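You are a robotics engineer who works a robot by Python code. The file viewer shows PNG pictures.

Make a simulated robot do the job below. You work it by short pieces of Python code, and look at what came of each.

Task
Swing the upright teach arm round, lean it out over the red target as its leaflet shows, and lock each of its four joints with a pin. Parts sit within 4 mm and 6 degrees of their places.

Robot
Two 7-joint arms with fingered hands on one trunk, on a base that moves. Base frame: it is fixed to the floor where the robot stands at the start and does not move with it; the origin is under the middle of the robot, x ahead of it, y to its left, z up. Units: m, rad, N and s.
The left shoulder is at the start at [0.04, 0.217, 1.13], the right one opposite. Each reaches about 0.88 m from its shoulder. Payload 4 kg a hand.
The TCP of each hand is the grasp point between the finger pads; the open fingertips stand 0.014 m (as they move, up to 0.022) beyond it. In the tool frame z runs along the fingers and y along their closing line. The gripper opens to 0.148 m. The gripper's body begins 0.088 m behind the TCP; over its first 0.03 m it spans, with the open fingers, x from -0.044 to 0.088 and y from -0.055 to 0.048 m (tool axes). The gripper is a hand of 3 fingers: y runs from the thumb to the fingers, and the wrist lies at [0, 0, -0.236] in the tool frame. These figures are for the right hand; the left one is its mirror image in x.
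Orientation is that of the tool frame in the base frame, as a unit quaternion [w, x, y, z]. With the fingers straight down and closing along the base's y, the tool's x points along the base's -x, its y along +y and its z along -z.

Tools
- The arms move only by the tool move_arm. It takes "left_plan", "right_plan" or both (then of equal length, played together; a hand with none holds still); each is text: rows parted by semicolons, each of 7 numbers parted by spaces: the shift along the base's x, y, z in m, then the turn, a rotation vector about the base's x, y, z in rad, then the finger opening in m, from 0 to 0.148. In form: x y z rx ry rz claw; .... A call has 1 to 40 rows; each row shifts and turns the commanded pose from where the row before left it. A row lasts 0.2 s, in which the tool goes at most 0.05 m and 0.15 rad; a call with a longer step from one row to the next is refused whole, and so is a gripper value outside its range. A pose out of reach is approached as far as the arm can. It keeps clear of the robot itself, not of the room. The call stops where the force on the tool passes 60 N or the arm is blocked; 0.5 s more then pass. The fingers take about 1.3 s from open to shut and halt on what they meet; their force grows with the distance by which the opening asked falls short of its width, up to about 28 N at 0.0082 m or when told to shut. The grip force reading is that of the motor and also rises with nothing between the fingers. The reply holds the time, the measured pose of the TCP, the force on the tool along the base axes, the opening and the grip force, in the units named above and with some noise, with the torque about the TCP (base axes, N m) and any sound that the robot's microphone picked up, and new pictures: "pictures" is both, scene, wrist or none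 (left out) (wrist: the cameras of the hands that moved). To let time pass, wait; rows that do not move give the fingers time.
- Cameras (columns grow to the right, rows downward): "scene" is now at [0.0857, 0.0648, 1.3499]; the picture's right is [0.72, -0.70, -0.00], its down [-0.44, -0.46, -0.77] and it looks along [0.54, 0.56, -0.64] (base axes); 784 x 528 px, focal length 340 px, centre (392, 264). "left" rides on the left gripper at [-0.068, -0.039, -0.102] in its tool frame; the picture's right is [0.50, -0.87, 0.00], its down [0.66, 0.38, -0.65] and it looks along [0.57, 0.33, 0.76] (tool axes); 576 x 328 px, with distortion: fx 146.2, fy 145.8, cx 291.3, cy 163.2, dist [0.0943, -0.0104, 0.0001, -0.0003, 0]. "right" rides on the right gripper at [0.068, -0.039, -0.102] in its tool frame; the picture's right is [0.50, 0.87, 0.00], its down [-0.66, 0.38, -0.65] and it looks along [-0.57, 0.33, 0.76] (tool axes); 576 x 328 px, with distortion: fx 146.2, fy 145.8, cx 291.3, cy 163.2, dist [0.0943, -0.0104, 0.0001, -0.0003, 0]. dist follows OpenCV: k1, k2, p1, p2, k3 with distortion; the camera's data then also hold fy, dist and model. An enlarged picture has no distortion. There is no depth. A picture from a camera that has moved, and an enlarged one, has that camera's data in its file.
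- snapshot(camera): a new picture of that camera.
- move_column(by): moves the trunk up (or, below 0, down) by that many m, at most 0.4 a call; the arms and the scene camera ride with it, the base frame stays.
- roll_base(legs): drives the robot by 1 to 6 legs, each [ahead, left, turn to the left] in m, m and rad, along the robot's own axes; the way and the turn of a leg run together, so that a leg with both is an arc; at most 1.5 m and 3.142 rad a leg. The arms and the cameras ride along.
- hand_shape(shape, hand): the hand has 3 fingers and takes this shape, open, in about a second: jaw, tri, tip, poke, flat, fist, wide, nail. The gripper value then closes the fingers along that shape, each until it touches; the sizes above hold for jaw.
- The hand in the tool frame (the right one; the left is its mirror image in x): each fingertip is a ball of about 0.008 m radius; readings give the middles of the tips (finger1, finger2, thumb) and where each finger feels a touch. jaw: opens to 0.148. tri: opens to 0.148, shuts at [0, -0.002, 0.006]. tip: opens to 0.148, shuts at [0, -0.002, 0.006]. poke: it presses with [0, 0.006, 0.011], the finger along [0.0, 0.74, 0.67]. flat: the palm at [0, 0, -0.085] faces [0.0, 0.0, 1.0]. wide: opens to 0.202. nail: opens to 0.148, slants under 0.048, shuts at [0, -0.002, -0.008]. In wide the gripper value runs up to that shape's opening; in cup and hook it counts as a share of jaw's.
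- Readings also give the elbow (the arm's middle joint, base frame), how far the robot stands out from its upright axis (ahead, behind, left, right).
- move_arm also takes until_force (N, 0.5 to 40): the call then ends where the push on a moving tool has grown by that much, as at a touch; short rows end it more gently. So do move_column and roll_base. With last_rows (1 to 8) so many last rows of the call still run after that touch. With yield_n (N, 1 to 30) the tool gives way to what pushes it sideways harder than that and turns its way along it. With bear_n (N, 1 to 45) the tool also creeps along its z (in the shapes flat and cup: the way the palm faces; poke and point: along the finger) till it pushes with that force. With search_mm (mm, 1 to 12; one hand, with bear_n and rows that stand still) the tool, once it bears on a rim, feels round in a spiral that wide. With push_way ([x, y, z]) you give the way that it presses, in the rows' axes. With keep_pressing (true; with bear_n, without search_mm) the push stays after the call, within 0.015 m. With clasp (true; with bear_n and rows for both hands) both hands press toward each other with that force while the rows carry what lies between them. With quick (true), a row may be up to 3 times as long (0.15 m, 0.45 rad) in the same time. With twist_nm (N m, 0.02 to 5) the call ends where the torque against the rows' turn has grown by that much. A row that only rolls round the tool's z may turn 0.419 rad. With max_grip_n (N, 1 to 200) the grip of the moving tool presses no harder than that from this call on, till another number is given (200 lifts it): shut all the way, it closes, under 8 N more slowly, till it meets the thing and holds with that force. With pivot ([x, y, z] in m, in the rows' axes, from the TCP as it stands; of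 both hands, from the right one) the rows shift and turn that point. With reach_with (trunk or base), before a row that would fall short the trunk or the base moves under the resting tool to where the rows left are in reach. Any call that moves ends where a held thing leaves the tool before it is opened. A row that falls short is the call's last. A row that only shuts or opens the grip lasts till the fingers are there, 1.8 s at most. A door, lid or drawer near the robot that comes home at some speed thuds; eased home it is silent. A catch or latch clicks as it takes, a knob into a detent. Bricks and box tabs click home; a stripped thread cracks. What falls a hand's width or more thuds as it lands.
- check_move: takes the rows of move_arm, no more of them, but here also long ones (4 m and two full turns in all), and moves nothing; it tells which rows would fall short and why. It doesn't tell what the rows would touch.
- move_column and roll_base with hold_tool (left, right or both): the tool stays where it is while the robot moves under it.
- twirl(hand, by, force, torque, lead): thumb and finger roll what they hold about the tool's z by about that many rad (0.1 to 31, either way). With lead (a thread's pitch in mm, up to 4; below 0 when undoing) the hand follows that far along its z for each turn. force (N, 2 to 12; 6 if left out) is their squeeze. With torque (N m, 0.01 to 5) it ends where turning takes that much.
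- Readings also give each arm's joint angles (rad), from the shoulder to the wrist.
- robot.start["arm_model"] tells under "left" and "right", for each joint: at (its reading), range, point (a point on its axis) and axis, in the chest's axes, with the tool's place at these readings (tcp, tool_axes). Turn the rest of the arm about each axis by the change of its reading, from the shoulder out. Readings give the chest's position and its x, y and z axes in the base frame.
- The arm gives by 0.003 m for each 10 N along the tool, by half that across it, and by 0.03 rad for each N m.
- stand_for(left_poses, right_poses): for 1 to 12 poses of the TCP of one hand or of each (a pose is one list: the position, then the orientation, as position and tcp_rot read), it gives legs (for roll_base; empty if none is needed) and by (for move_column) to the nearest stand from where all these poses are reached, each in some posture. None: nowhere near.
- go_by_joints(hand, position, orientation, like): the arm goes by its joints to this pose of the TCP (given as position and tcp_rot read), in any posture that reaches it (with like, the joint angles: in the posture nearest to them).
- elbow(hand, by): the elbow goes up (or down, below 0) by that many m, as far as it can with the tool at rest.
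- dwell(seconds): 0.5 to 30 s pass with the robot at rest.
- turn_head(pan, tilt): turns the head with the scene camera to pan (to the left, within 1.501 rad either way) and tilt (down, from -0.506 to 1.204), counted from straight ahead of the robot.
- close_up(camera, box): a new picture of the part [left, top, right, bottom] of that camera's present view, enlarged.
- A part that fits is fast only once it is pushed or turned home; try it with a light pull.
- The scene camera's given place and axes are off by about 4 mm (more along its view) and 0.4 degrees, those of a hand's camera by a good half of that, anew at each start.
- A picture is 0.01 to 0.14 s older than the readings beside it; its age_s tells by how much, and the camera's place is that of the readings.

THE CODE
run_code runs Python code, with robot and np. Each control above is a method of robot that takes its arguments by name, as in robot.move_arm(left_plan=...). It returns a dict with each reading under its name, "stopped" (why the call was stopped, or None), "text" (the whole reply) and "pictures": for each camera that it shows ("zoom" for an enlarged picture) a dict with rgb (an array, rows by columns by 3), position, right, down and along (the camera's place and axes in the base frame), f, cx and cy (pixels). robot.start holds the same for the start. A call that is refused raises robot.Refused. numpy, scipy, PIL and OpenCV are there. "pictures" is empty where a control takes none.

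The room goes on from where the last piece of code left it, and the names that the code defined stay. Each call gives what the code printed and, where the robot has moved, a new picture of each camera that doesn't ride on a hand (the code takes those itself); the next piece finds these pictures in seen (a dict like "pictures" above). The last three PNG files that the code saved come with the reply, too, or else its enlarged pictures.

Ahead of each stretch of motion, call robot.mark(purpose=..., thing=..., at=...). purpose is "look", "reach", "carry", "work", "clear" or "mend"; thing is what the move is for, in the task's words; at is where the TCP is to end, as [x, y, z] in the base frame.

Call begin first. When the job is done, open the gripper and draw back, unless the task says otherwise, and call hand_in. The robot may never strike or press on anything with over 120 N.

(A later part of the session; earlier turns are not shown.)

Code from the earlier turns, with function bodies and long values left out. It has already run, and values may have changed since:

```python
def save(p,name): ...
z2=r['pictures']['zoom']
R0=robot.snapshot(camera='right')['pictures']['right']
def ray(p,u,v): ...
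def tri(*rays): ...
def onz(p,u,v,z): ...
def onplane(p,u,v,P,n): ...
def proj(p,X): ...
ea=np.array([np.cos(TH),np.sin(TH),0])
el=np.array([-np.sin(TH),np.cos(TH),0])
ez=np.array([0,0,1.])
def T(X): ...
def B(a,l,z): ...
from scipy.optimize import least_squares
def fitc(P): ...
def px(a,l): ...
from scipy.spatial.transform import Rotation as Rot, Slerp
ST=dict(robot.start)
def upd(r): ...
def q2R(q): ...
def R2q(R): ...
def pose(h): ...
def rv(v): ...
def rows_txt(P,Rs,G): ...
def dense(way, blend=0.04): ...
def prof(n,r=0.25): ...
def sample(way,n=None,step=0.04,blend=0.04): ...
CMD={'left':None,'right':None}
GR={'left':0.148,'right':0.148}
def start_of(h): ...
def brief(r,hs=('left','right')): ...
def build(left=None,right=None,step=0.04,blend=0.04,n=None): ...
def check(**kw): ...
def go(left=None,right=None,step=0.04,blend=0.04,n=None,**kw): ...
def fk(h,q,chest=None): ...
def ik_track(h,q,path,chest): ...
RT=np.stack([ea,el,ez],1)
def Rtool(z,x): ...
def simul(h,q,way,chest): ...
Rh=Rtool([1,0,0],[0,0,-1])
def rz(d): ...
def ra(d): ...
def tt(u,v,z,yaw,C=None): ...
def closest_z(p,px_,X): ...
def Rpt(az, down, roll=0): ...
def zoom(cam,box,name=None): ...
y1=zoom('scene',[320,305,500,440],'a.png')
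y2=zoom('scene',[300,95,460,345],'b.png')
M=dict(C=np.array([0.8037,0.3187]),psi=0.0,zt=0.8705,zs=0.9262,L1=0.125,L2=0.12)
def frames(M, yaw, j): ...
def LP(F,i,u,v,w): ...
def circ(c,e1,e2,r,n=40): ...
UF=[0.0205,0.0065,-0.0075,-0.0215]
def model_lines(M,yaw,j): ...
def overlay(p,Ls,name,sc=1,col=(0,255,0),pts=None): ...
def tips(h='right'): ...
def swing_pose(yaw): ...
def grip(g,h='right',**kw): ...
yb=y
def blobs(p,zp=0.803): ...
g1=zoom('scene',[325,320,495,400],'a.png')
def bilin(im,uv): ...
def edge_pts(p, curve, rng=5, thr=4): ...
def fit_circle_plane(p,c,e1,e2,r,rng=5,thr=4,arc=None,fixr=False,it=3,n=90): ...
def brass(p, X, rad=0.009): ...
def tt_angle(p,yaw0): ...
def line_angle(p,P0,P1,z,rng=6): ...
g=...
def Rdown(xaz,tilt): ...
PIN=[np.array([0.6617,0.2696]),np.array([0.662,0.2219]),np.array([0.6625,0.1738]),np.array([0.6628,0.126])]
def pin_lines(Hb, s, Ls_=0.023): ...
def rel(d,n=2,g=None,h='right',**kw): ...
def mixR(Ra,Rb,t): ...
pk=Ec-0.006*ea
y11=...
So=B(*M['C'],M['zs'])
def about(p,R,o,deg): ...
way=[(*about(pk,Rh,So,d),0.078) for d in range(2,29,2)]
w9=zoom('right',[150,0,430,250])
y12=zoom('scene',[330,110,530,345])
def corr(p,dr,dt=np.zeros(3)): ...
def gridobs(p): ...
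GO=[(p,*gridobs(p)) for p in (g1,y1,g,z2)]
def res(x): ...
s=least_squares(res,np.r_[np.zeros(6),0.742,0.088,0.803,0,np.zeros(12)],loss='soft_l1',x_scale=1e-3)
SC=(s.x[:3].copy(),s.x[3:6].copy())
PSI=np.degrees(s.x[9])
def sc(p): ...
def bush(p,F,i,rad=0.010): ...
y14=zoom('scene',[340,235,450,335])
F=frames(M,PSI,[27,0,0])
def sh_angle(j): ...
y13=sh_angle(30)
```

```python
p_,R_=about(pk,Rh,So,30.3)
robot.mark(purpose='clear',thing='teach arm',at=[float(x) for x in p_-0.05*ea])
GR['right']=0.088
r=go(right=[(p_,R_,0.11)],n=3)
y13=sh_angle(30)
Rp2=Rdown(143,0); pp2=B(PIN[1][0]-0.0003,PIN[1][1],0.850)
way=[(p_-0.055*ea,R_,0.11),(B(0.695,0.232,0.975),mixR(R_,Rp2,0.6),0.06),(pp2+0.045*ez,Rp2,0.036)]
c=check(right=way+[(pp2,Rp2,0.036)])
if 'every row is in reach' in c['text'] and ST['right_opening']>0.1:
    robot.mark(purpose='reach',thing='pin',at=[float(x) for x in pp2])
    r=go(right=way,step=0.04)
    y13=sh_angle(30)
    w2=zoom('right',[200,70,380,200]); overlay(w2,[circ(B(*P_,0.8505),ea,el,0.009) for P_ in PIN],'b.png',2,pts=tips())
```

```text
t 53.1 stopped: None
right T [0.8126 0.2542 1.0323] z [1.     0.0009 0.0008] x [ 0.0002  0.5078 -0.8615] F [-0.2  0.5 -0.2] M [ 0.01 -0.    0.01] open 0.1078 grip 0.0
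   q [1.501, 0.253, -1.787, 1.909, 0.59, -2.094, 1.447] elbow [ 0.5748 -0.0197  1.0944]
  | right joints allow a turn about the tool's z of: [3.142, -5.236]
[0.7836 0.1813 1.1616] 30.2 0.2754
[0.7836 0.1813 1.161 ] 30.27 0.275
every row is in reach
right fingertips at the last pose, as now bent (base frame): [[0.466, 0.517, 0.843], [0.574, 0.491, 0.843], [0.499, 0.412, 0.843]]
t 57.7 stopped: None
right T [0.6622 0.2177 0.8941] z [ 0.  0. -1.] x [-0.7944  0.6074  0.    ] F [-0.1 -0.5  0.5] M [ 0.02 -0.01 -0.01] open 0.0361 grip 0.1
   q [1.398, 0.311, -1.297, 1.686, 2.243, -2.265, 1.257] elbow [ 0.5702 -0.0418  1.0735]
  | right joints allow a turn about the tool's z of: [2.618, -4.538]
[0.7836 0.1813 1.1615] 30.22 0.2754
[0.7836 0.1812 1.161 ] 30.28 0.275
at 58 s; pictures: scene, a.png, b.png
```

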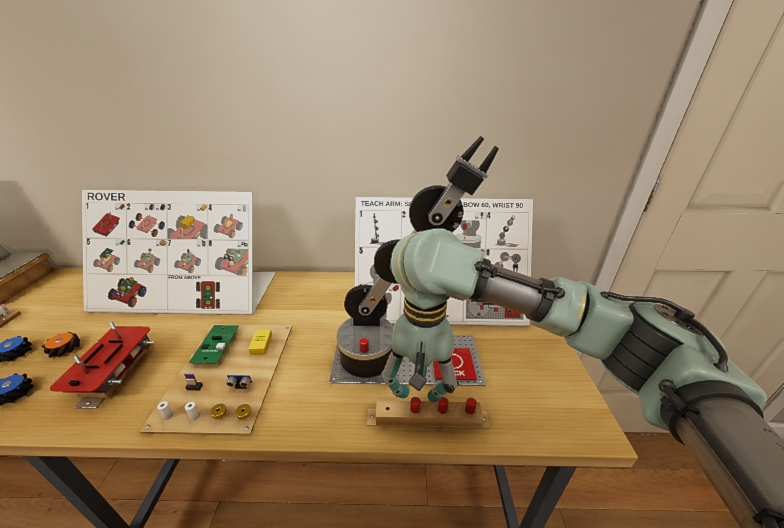

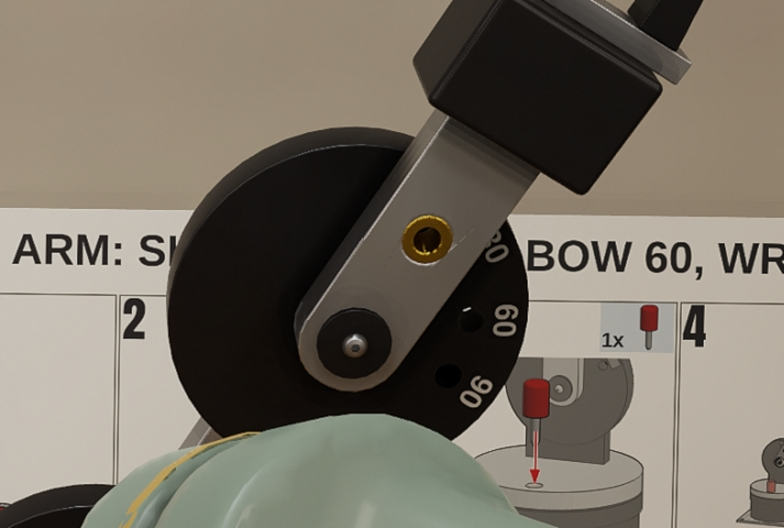

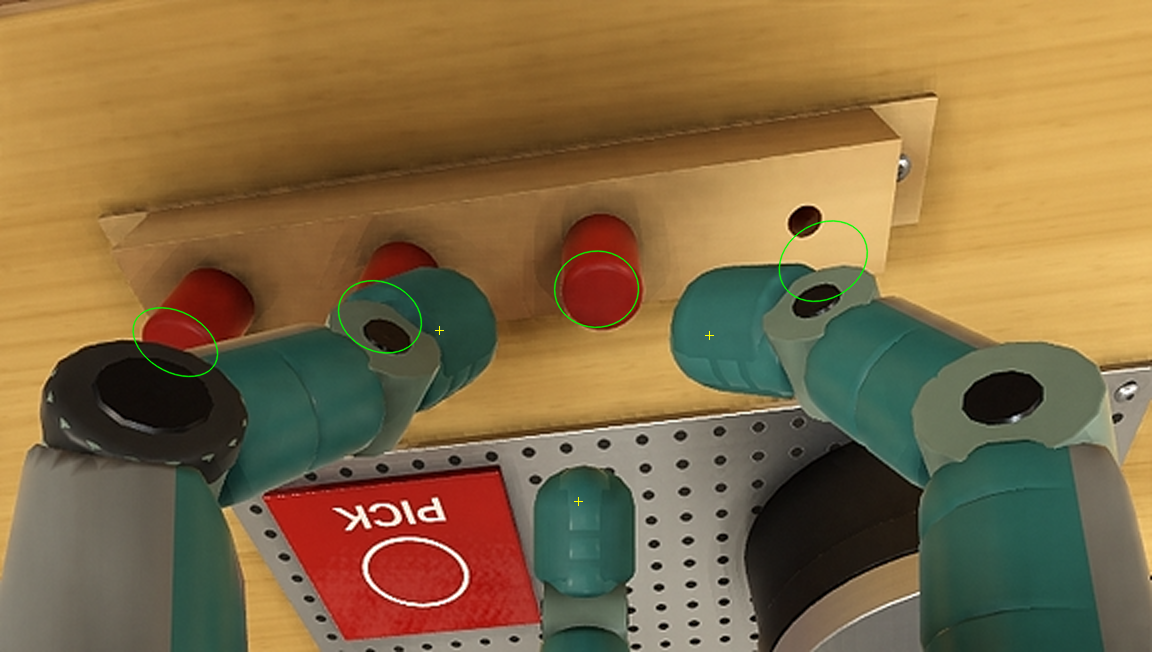

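```python
r=robot.snapshot(camera='right'); print(r.keys()); print(r['text'][:400])
CAMP=np.array([0.068,-0.039,-0.102])
def campose(p):
    Ct=np.array([[0.50,0.866,0.0],[-0.6554,0.3784,-0.6537],[-0.5661,0.3268,0.7568]]).T
    Rc_=np.stack([p['right'],p['down'],p['along']],1); U,_,Vt=np.linalg.svd(Rc_@Ct.T); R=U@Vt
    return R
pr=r['pictures']['right']
print(T(w2['position']),T(pr['position']), Rp2.T@(w2['position']-pose('right')[0]))
for p_ in (R0,): print(q2R(robot.start['right_tcp_rot']).T@(p_['position']-np.array(robot.start['right_position'])))
```

```text
dict_keys(['stopped', 'text', 'taken', 'pictures'])
taken
[0.585  0.2289 0.997 ] [0.585  0.2289 0.997 ] [ 0.0684 -0.0375 -0.1029]
[ 0.066  -0.0402 -0.1027]
at 58 s; pictures: none, as the robot has not moved
```

```python
Ct=np.array([[0.5,0.866,0.0],[-0.6554,0.3784,-0.6537],[-0.5661,0.3268,0.7568]]).T
def tool_of(p):
    Rc_=np.stack([p['right'],p['down'],p['along']],1); U,_,Vt=np.linalg.svd(Rc_@Ct.T); R=U@Vt
    return np.array(p['position'])-R@CAMP,R
def truepose(): return tool_of(robot.snapshot(camera='right')['pictures']['right'])
def sync(keepR=True):
    p,R=truepose(); CMD['right']=(p,CMD['right'][1] if (keepR and CMD['right'] is not None) else R); return CMD['right']
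print(T(sync()[0]), np.degrees(Rot.from_matrix(truepose()[1]@Rp2.T).as_rotvec()))
pp2=B(0.6622,0.2223,0.850)
r=go(right=[(pp2+0.02*ez,Rp2,0.036),(pp2,Rp2,0.034)],step=0.018,blend=0.02)
print(T(truepose()[0]))
w3=zoom('right',[230,110,350,210]); overlay(w3,[circ(B(*PIN[1],z),ea,el,0.009) for z in (.8505,.8265)],'a.png',2,pts=tips())
if np.linalg.norm(ST['right_wrist_force'])<2.5 and np.linalg.norm(truepose()[0]-pp2)<0.002:
    r=grip(0.0,max_grip_n=26)
    w4=zoom('right',[265,110,325,185]); overlay(w4,[],'b.png',2); print(T(truepose()[0]))
```

```text
[0.6629 0.2186 0.8951] [ 0.0129 -0.0597 -0.3956]
t 59.0 stopped: None
right T [0.664  0.2247 0.8509] z [ 0.0017 -0.001  -1.    ] x [-0.7994  0.6008 -0.002 ] F [-0.6 -0.2  0. ] M [ 0.01 -0.    0.  ] open 0.0353 grip 0.0
   q [1.292, 0.29, -1.276, 1.663, 2.126, -2.257, 1.213] elbow [ 0.5669 -0.0355  1.0339]
  | right joints allow a turn about the tool's z of: [2.618, -4.538]
[0.6638 0.223  0.8503]
t 60.7 stopped: None
right T [0.6623 0.2249 0.8492] z [ 0.0007 -0.0027 -1.    ] x [-0.7994  0.6008 -0.0022] F [ 0.3 -1.6  0.5] M [-0.06  0.04  0.01] open 0.0137 grip 26.0
   q [1.29, 0.29, -1.278, 1.663, 2.124, -2.257, 1.213] elbow [ 0.5669 -0.0355  1.0339]
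  | left_mean force: [-0.02, 0.06, -0.07]
  | right_mean force: [0.15, -0.69, 0.34]
  | right_touch: [[0.0097, 0.0042, 0.0051], [-0.0066, 0.0052, 0.0055], [0.0002, -0.0081, 0.0051]]
  | right joints allow a turn about the tool's z of: [2.618, -4.538]
[[0.0118, 0.0068, 0.0055], [-0.0113, 0.007, 0.0046], [-0.0001, -0.012, 0.0051]]
[0.6625 0.2213 0.8488]
at 61 s; pictures: scene, a.png, b.png
```

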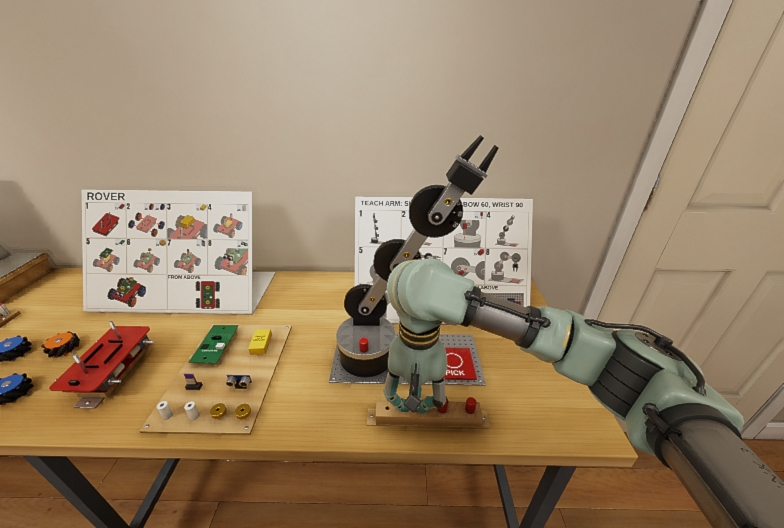

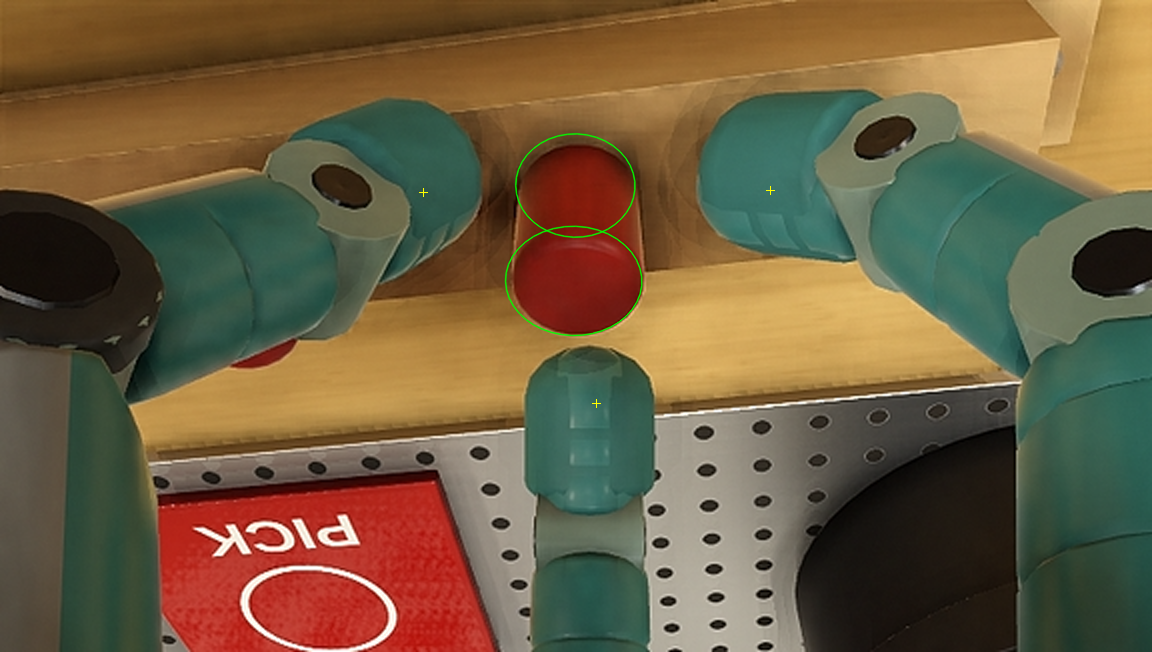

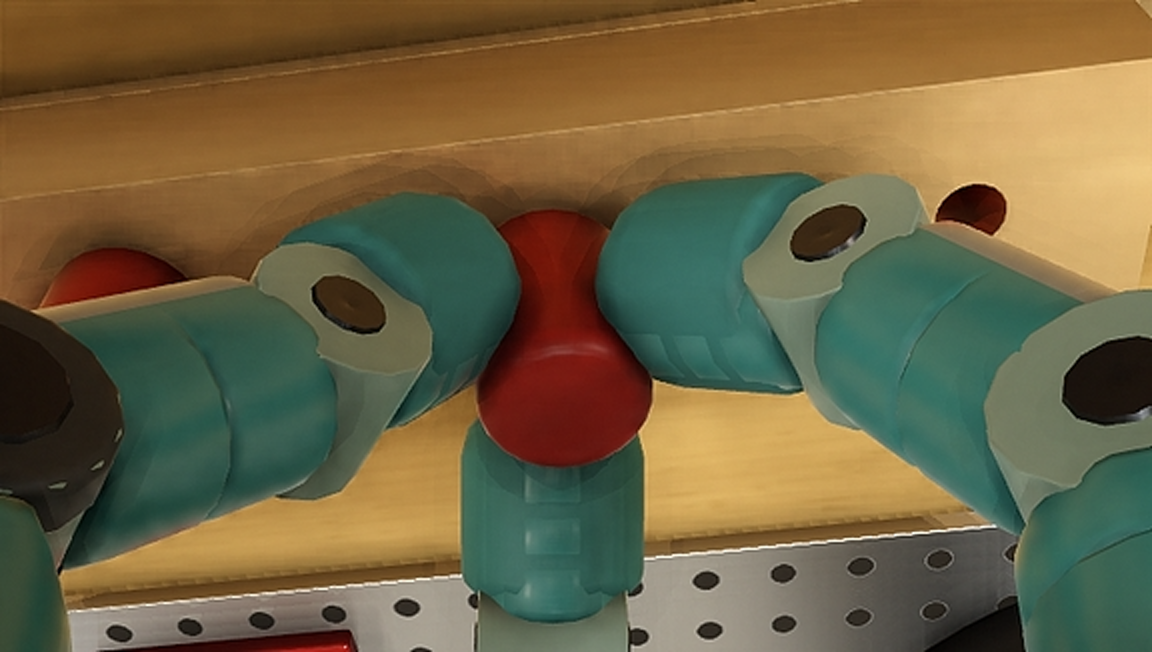

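```python
Ri2=rz(0.4)@ra(17)@Rh
F=frames(M,0.4,[30.2,0,0]); h1=LP(F,1,UF[1],0,0.03); print(T(h1))
phov=h1-Ri2[:,2]*(0.044+0.012)
way=[(pp2+0.05*ez,Rp2,0.0),(B(0.70,0.27,0.95),mixR(Rp2,Ri2,0.62),0.0),(phov,Ri2,0.0)]
c=check(right=way+[(h1-Ri2[:,2]*0.012,Ri2,0.0)])
if 'every row is in reach' in c['text']:
    robot.mark(purpose='carry',thing='pin',at=[float(x) for x in h1-Ri2[:,2]*0.02])
    r=go(right=way,step=0.036,blend=0.03)
    print(T(truepose()[0]),T(phov))
    S=robot.snapshot(camera='scene')['pictures']['scene']; uv=proj(S,h1-0.025*ea)[0]
    y8=zoom('scene',[uv[0]-40,uv[1]-27,uv[0]+40,uv[1]+27],'b.png')
    w7=zoom('right',[262,105,322,185]); overlay(w7,[],'a.png',2)
```

```text
[0.8101 0.3042 0.9521]
every row is in reach
right fingertips at the last pose, as now bent (base frame): [[0.602, 0.618, 0.942], [0.604, 0.612, 0.964], [0.611, 0.599, 0.948]]
t 65.6 stopped: None
right T [0.7545 0.3048 0.9527] z [ 0.9999  0.0145 -0.0042] x [-0.0082  0.2902 -0.9569] F [ 0.1  0.2 -0.1] M [ 0.01 -0.04  0.01] open 0.0138 grip 25.9
   q [1.419, 0.056, -1.995, 1.869, 0.757, -2.416, 1.597] elbow [0.5772 0.0478 1.0588]
  | right_touch: [[0.008, 0.0053, 0.0053], [-0.0073, 0.0047, 0.0054], [-0.0004, -0.0078, 0.0055]]
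  | right joints allow a turn about the tool's z of: [2.793, -5.236]
[0.755  0.3029 0.9527] [0.7541 0.3038 0.9521]
at 66 s; pictures: scene, b.png, a.png
```

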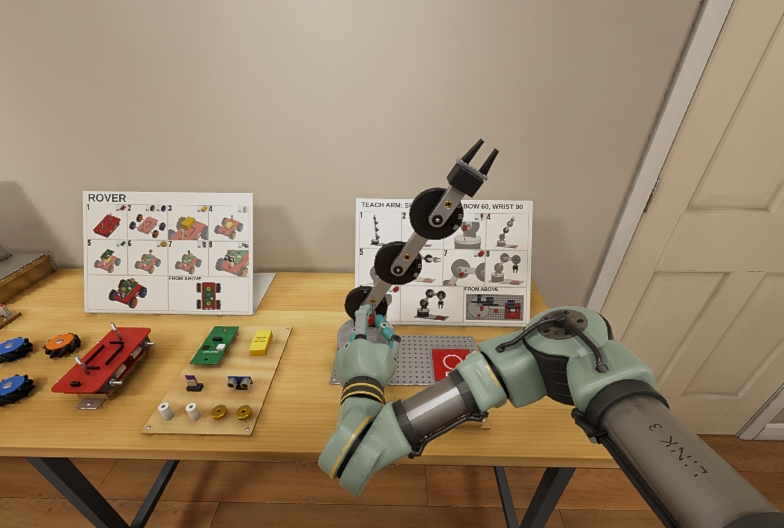

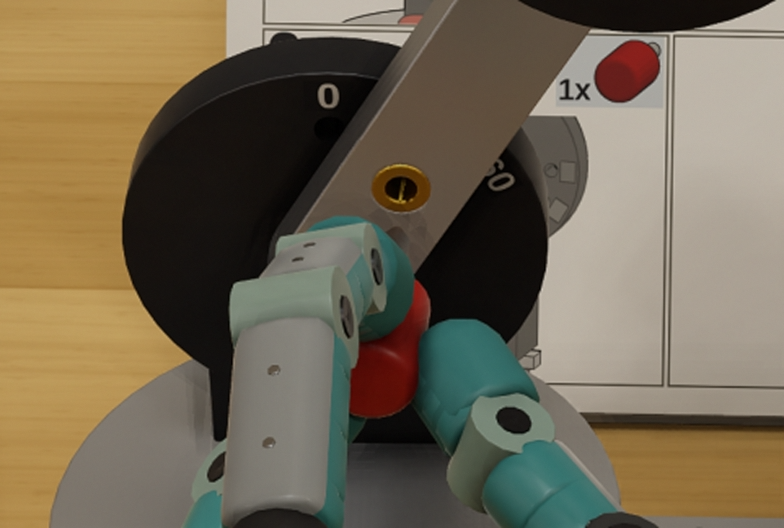

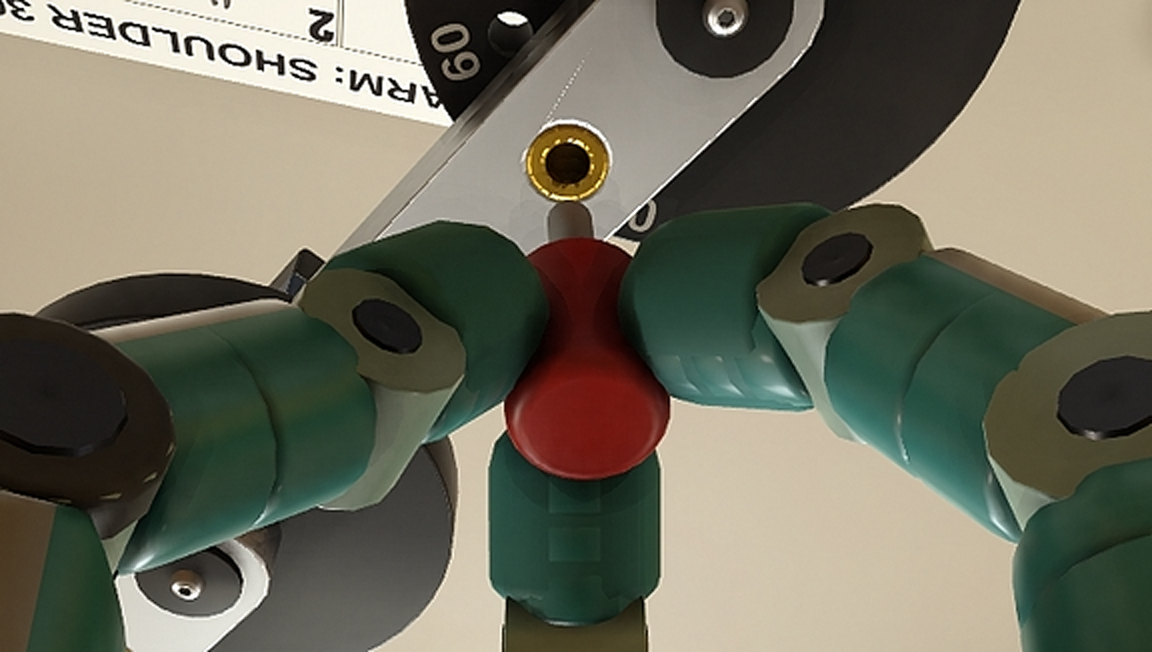

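```python
yz=zoom('scene',[uv[0]-18,uv[1]-14,uv[0]+18,uv[1]+18]); 
im=np.clip((yz['rgb']/255.)**0.6*255,0,255); yz2=dict(yz); yz2['rgb']=im
hole,e2_=tri(ray(y8,401.5,187.5),ray(w7,567/2,161/2)); topc,e3_=tri(ray(y8,382,382),ray(w7,588/2,421/2))
def tip_from(topc,rr,L=0.0428):
    o,d=rr; b_=(o-topc)@d; t=-b_+np.sqrt(b_*b_-((o-topc)@(o-topc)-L*L)); return o+t*d
tipc=tip_from(topc,ray(w7,570/2,222/2)); s_=(tipc-topc)/np.linalg.norm(tipc-topc)
print(T(hole),e2_,T(topc),e3_,T(tipc),T(s_),T(hole-tipc))
Lp=pin_lines(topc+0.024*s_,s_,0.022)
overlay(yz2,Lp,'b.png',1.3); overlay(w7,Lp,'a.png',2); overlay(yz2,[],'c.png',1.3)
```

```text
[0.8098 0.3034 0.9515] [0.00018125821836534054, 0.00018125821836538969] [0.7516 0.3039 0.9518] [0.0009233255045862267, 0.000923325504586065] [0.7944 0.3036 0.9525] [ 0.9998 -0.0062  0.0173] [ 0.0154 -0.0003 -0.001 ]
at 66 s; pictures: b.png, a.png, c.png
```

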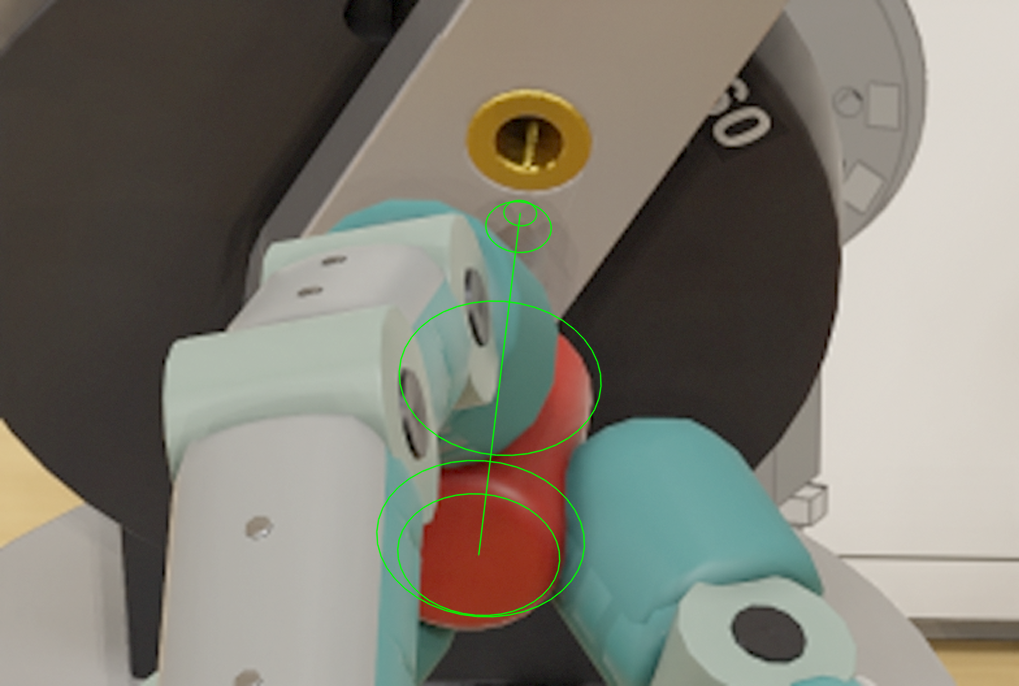

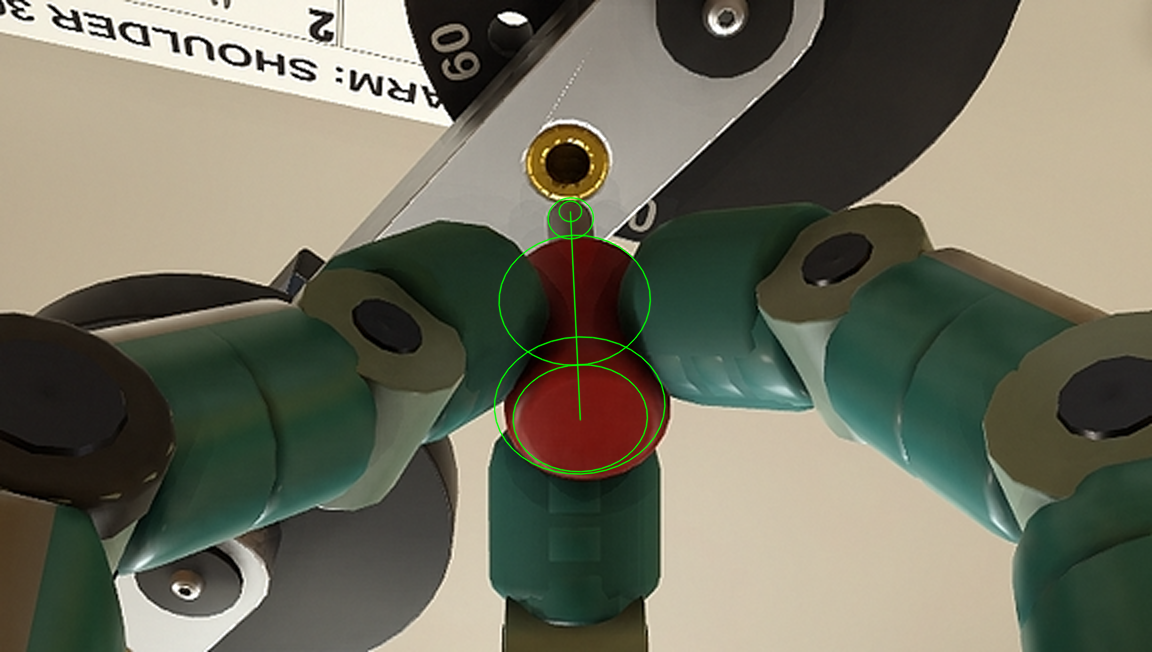

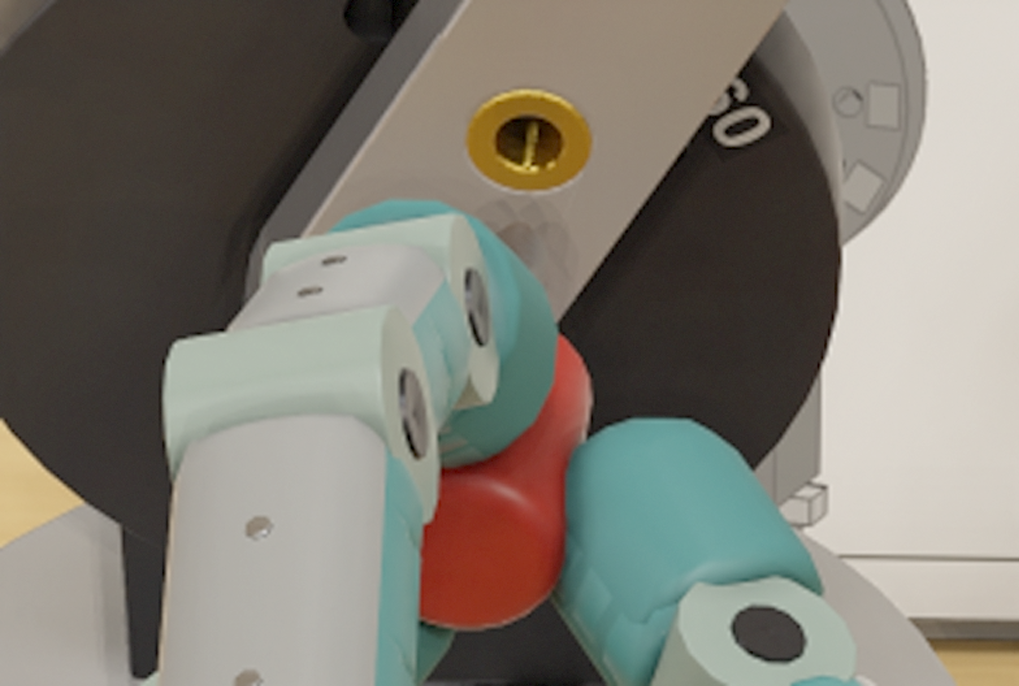

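```python
robot.mark(purpose='work',thing='pin',at=[float(x) for x in CMD['right'][0]+0.035*Ri2[:,2]])
c0=CMD['right'][0]+B(0,-0.0003,-0.0007); ax=Ri2[:,2]
r=go(right=[(c0+0.006*ax,Ri2,0.0),(c0+0.027*ax,Ri2,0.0)],n=7,blend=0,until_force=6,max_grip_n=28)
print(T(truepose()[0]))
if r['stopped'] is None and abs(T(ST['right_wrist_force'])[0])<6:
    r=rel(0.019*ax,n=8,until_force=20); print(T(truepose()[0]))
y8=zoom('scene',[uv[0]-40,uv[1]-37,uv[0]+40,uv[1]+17],'b.png')
w7=zoom('right',[262,105,322,185]); overlay(w7,[],'a.png',2)
```

```text
t 67.5 stopped: None
right T [0.7809 0.3051 0.9519] z [ 0.9999  0.014  -0.0008] x [-0.0049  0.2923 -0.9563] F [-1.8  1.6  0.1] M [ 0.   -0.04  0.05] open 0.0135 grip 28.2
   q [1.492, 0.042, -2.058, 1.798, 0.733, -2.271, 1.587] elbow [0.5782 0.0543 1.0814]
  | right_touch: [[0.0078, 0.0053, 0.0043], [-0.0078, 0.0049, 0.0051], [0.0002, -0.0078, 0.0052]]
  | right joints allow a turn about the tool's z of: [2.967, -5.061]
[0.7813 0.3034 0.951 ]
t 70.0 stopped: stopped in row 8 (right hand): the force on the tool changed by as much as was asked; the commanded pose now lies on the row's line, as far along as the tool got
right T [0.7907 0.3045 0.951 ] z [ 0.9999  0.0146 -0.0034] x [-0.0074  0.2875 -0.9577] F [-9.  -2.7  2. ] M [ 0.   -0.02  0.01] open 0.0141 grip 28.4
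   q [1.504, 0.038, -2.068, 1.761, 0.705, -2.203, 1.559] elbow [0.58   0.0564 1.0876]
  | right_touch: [[0.008, 0.0038, 0.0031], [-0.0075, 0.0028, 0.0043], [0.0004, -0.0078, 0.0052]]
  | right joints allow a turn about the tool's z of: [2.967, -5.061]
  | heard: snap
  | stopped in row 8 (right hand): the force on the tool changed by as much as was asked; the commanded pose now lies on the row's line, as far along as the tool got
[0.7924 0.3032 0.952 ]
at 70 s; pictures: scene, b.png, a.png
```

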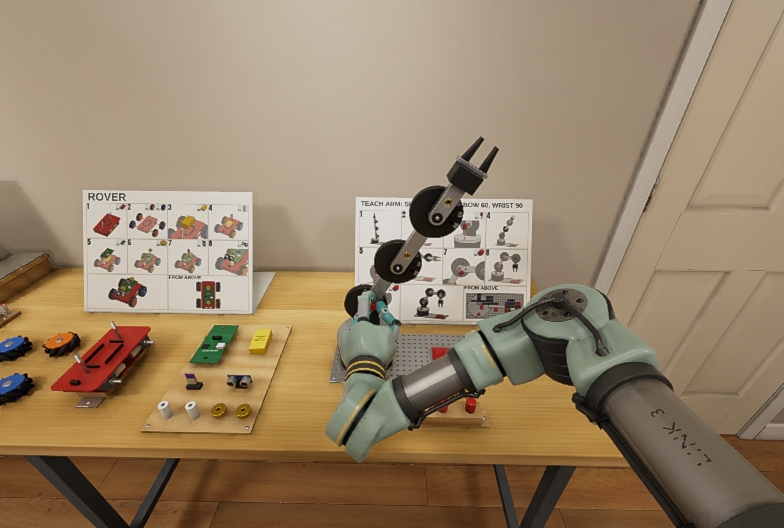

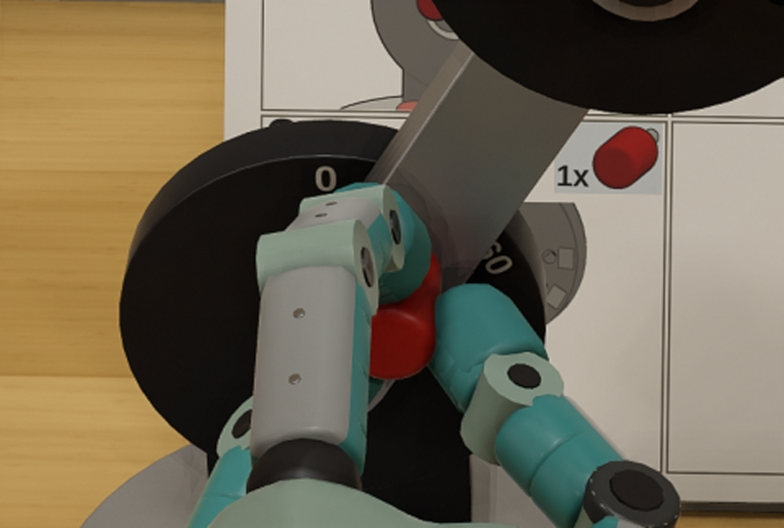

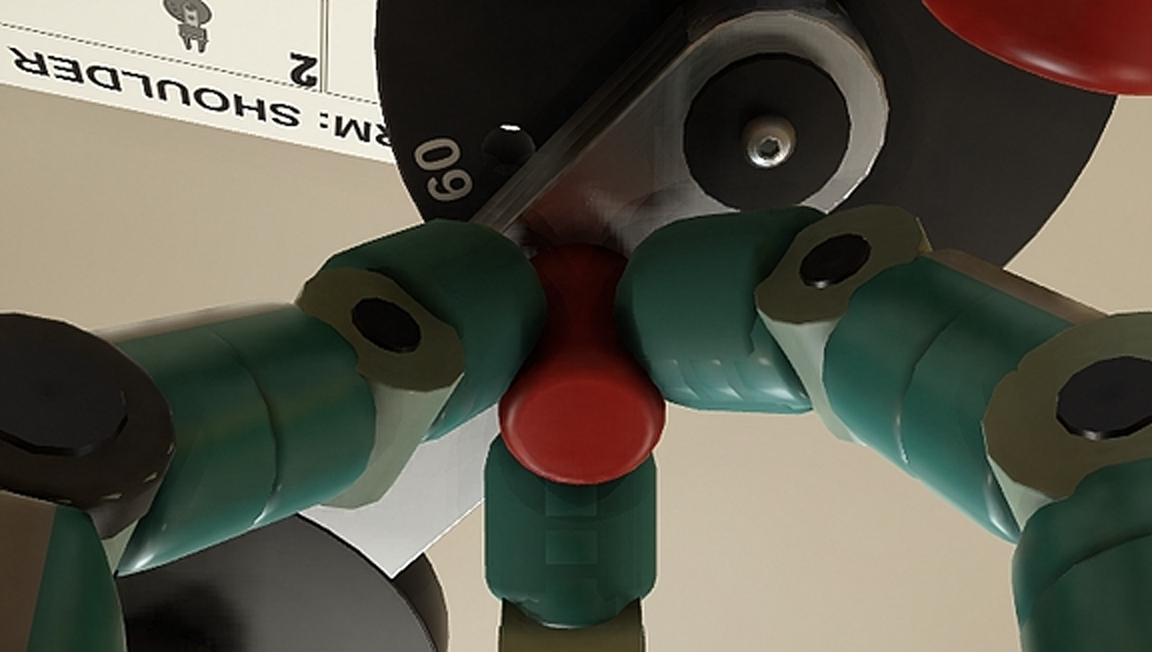

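```python
r=rel(-0.006*ax,n=3); print(T(truepose()[0]))
w7=zoom('right',[262,105,322,185]); overlay(w7,[],'a.png',1)
```

```text
t 71.0 stopped: None
right T [0.7892 0.3063 0.9519] z [ 0.9999  0.0131 -0.0047] x [-0.0083  0.289  -0.9573] F [ 3.2 -0.5 -0.5] M [-0.    0.04  0.05] open 0.0139 grip 28.1
   q [1.499, 0.044, -2.056, 1.773, 0.71, -2.222, 1.559] elbow [0.5797 0.0534 1.0843]
  | right_touch: [[0.0078, 0.0043, 0.0043], [-0.007, 0.0042, 0.0054], [0.0, -0.0082, 0.005]]
  | right joints allow a turn about the tool's z of: [2.967, -5.061]
[0.7906 0.3027 0.9517]
at 71 s; pictures: scene, a.png
```

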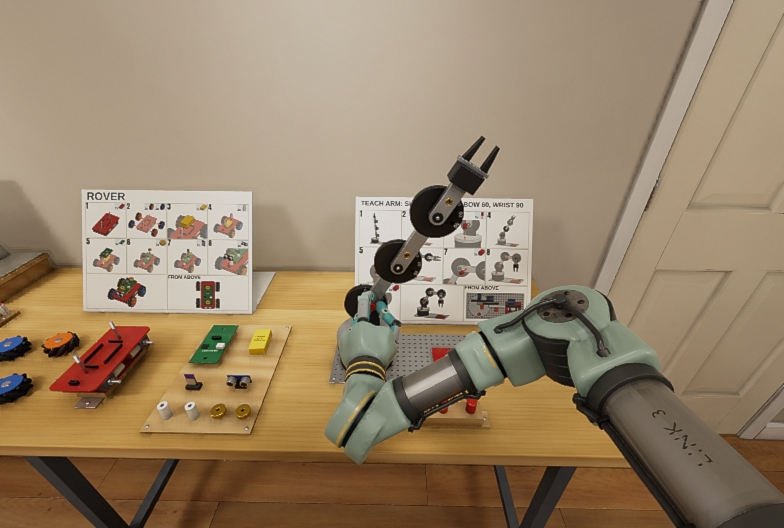

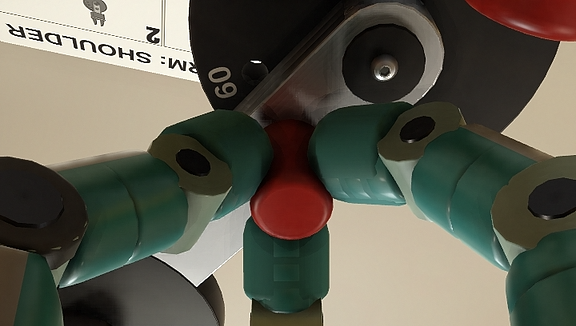

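```python
robot.mark(purpose='clear',thing='pin',at=[float(x) for x in truepose()[0]-0.035*ax])
r=upd(robot.move_arm(right_plan='0 0 0 0 0 0 0.034')); GR['right']=0.034; brief(r,('right',))
pc,Rc=truepose(); CMD['right']=(pc,Ri2)
YAW=0.4
OP=0.125; RHO=OP/2+0.008
def push_pose(j2,gap=0.0):
    F=frames(M,YAW,[30.1,j2,0]); R=rz(YAW)@ra(30.1+j2-60)@Rh
    G=LP(F,2,-0.0015,0.0505+gap,M['L2'])
    return G-R@np.array([-0.866*RHO,0.5*RHO,0.006]),R
pq,Rq=push_pose(0,0.008); print(T(pq))
way=[(pc-0.035*ax,Ri2,0.036),(B(0.75,0.26,1.03),mixR(Ri2,Rq,0.45),0.085),(pq-0.048*ax,Rq,OP)]
c=check(right=way+[(pq,Rq,OP)]+[(*push_pose(d),OP) for d in range(0,61,10)])
if 'every row is in reach' in c['text'] and ST['right_opening']>0.03:
    robot.mark(purpose='reach',thing='teach arm',at=[float(x) for x in pq])
    r=go(right=way,step=0.04); print(ST['right_fingertips'],T(truepose()[0]),T(way[-1][0]))
    Ls=model_lines(M,YAW,[30.1,0,0])
    w8=zoom('right',[150,20,430,260]); overlay(w8,Ls,'a.png',2,pts=tips())
    y11=zoom('scene',[335,125,535,345]); overlay(y11,Ls,'b.png',1.5,pts=tips())
```

```text
t 72.1 stopped: None
right T [0.7863 0.3058 0.9512] z [ 0.9999  0.0145 -0.0042] x [-0.0082  0.2902 -0.9569] F [ 0.1 -0.6  0.1] M [ 0.02  0.01 -0.06] open 0.0349 grip 0.1
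   q [1.496, 0.042, -2.054, 1.778, 0.712, -2.231, 1.559] elbow [0.582  0.0556 1.0803]
  | left_mean force: [0.26, -0.19, 0.12]
  | right_mean force: [1.93, 0.17, -0.18]
  | right joints allow a turn about the tool's z of: [2.967, -5.061]
[0.7969 0.1859 1.1321]
every row is in reach
right fingertips at the last pose, as now bent (base frame): [[0.667, 0.475, 1.001], [0.676, 0.456, 1.037], [0.684, 0.436, 1.001]]
t 75.2 stopped: None
right T [0.7502 0.185  1.1301] z [ 0.9999  0.0099 -0.0045] x [ 0.0011 -0.501  -0.8654] F [-0.4 -0.5  0. ] M [-0.03 -0.04 -0.01] open 0.1246 grip 0.1
   q [2.035, 0.351, -2.087, 2.293, 1.04, -2.217, 0.813] elbow [ 0.5411 -0.0581  1.2719]
  | right joints allow a turn about the tool's z of: [4.363, -4.189]
[[0.0593, 0.0352, 0.006], [-0.0605, 0.0353, 0.006], [-0.0003, -0.0712, 0.0056]] [0.7504 0.1845 1.1289] [0.7489 0.1856 1.1321]
at 75 s; pictures: scene, a.png, b.png
```

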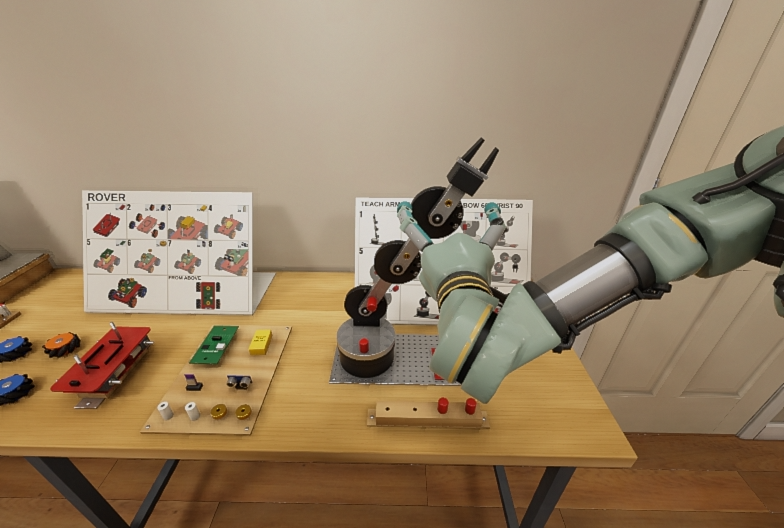

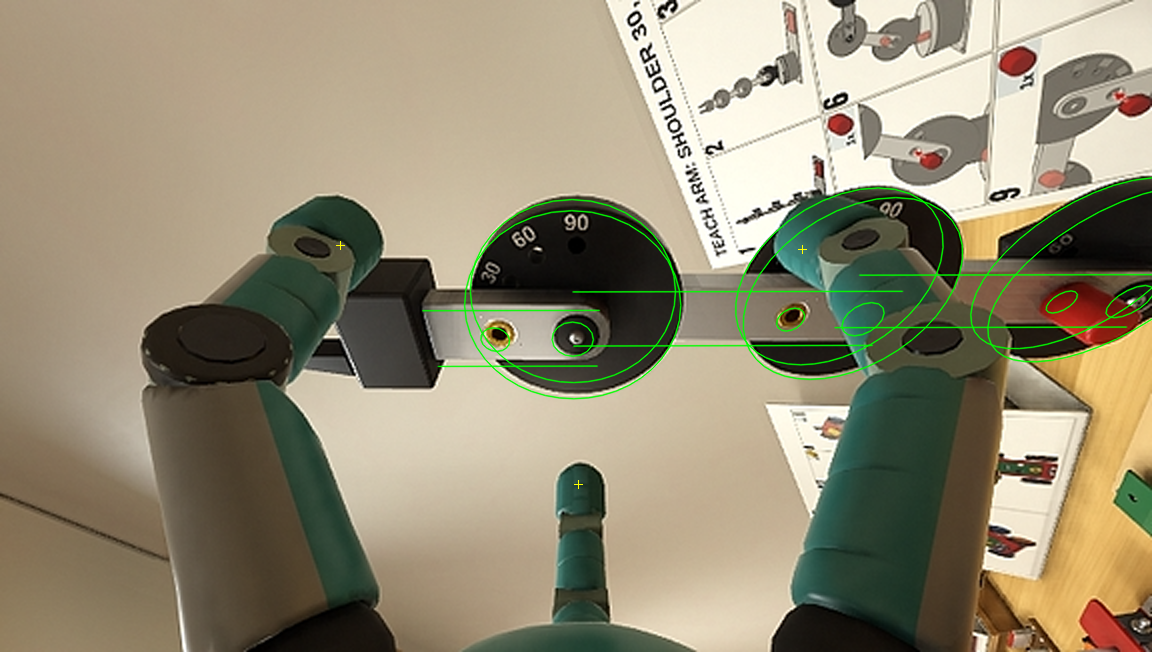

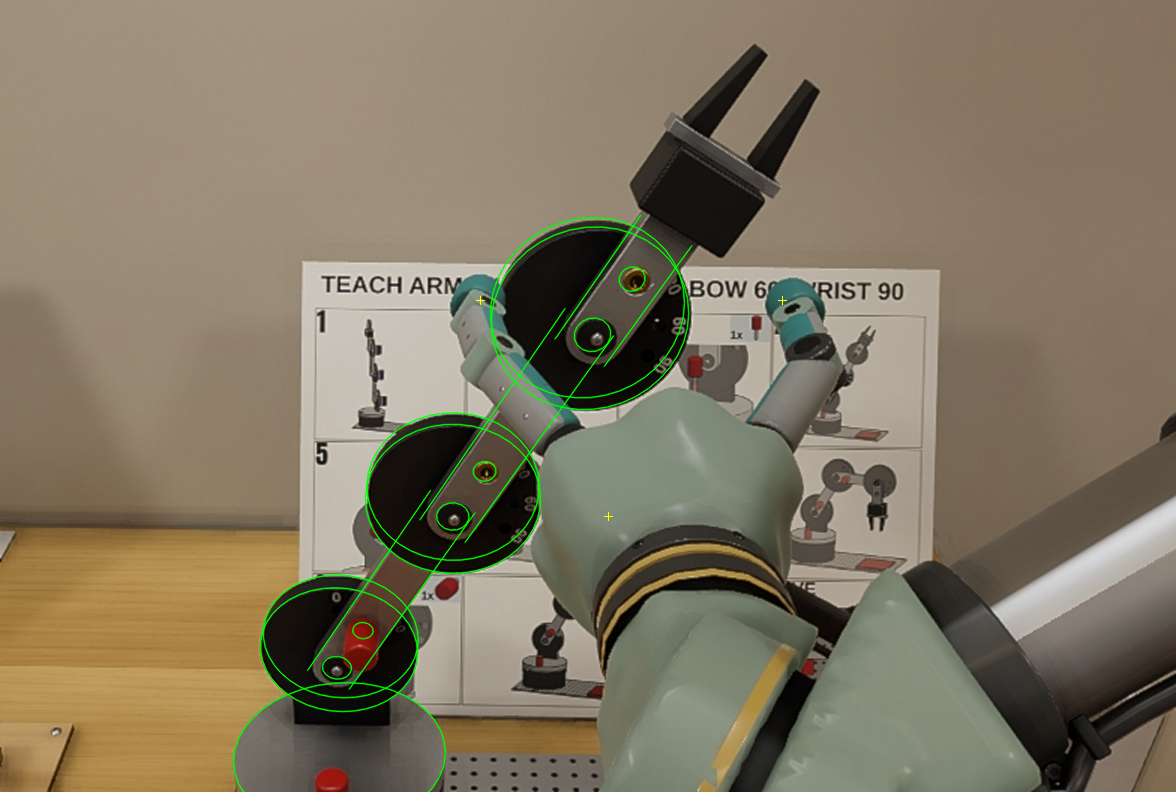

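```python
for n,a,b in [('wbolt',(597,339),(575,339)),('bush3',(635,280),(499,333)),('bush2',(486,472),(791,317))]:
    X,e=tri(ray(y11,a[0]/1.5,a[1]/1.5),ray(w8,b[0]/2,b[1]/2)); print(n,T(X),np.round(e,4))
F=frames(M,YAW,[30.1,0,0]); print(T(LP(F,3,UF[3]-.003,0,0)),T(LP(F,3,UF[3],0,0.03)),T(LP(F,2,UF[2],0,0.03)))
sync()
r=go(right=[(pq,Rq,OP)],step=0.018); print(T(truepose()[0]),T(pq))
if np.linalg.norm(ST['right_wrist_force'])<2.5:
    robot.mark(purpose='work',thing='teach arm',at=[float(x) for x in push_pose(60)[0]])
    r=go(right=[(*push_pose(d),OP) for d in range(0,58,3)],n=22,blend=0,until_force=25)
    print(ST['right_fingertips'],T(truepose()[0]),T(push_pose(57)[0]))
    Ls=model_lines(M,YAW,[30.1,57,0])
    w8=zoom('right',[150,20,430,260]); overlay(w8,Ls,'a.png',2,pts=tips())
    y11=zoom('scene',[335,195,555,345]); overlay(y11,Ls,'b.png',1.5,pts=tips())
```

```text
wbolt [0.78   0.1946 1.1366] [0.0007 0.0007]
bush3 [0.7847 0.18   1.1622] [0.0008 0.0008]
bush2 [0.7961 0.2404 1.0597] [0. 0.]
[0.7799 0.1962 1.1382] [0.783  0.1811 1.1641] [0.7965 0.2414 1.0603]
t 76.5 stopped: None
right T [0.7956 0.1863 1.135 ] z [ 1.      0.0085 -0.0045] x [ 0.0004 -0.5023 -0.8647] F [-0.5  0.6  0.7] M [-0.03 -0.01  0.02] open 0.1246 grip 0.1
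   q [2.054, 0.353, -2.126, 2.138, 0.885, -1.96, 0.658] elbow [ 0.538  -0.0651  1.2721]
  | right joints allow a turn about the tool's z of: [4.538, -4.014]
[0.7955 0.1849 1.1337] [0.7969 0.1859 1.1321]
t 83.1 stopped: None
right T [0.7946 0.1376 1.0216] z [ 0.9999  0.0095 -0.0034] x [-0.0074  0.4581 -0.8888] F [0.7 0.3 1.1] M [ 0.02  0.05 -0.03] open 0.1252 grip 0.0
   q [1.559, 0.565, -1.939, 2.145, 0.454, -1.988, 1.44] elbow [ 0.545  -0.1292  1.1149]
  | right_touch: [-, [-0.0555, 0.031, 0.0055], -]
  | right joints allow a turn about the tool's z of: [3.316, -5.061]
[[0.0593, 0.0352, 0.006], [-0.0605, 0.0353, 0.006], [-0.0003, -0.0712, 0.0056]] [0.7953 0.1359 1.0206] [0.7973 0.1356 1.0204]
at 83 s; pictures: scene, a.png, b.png
```

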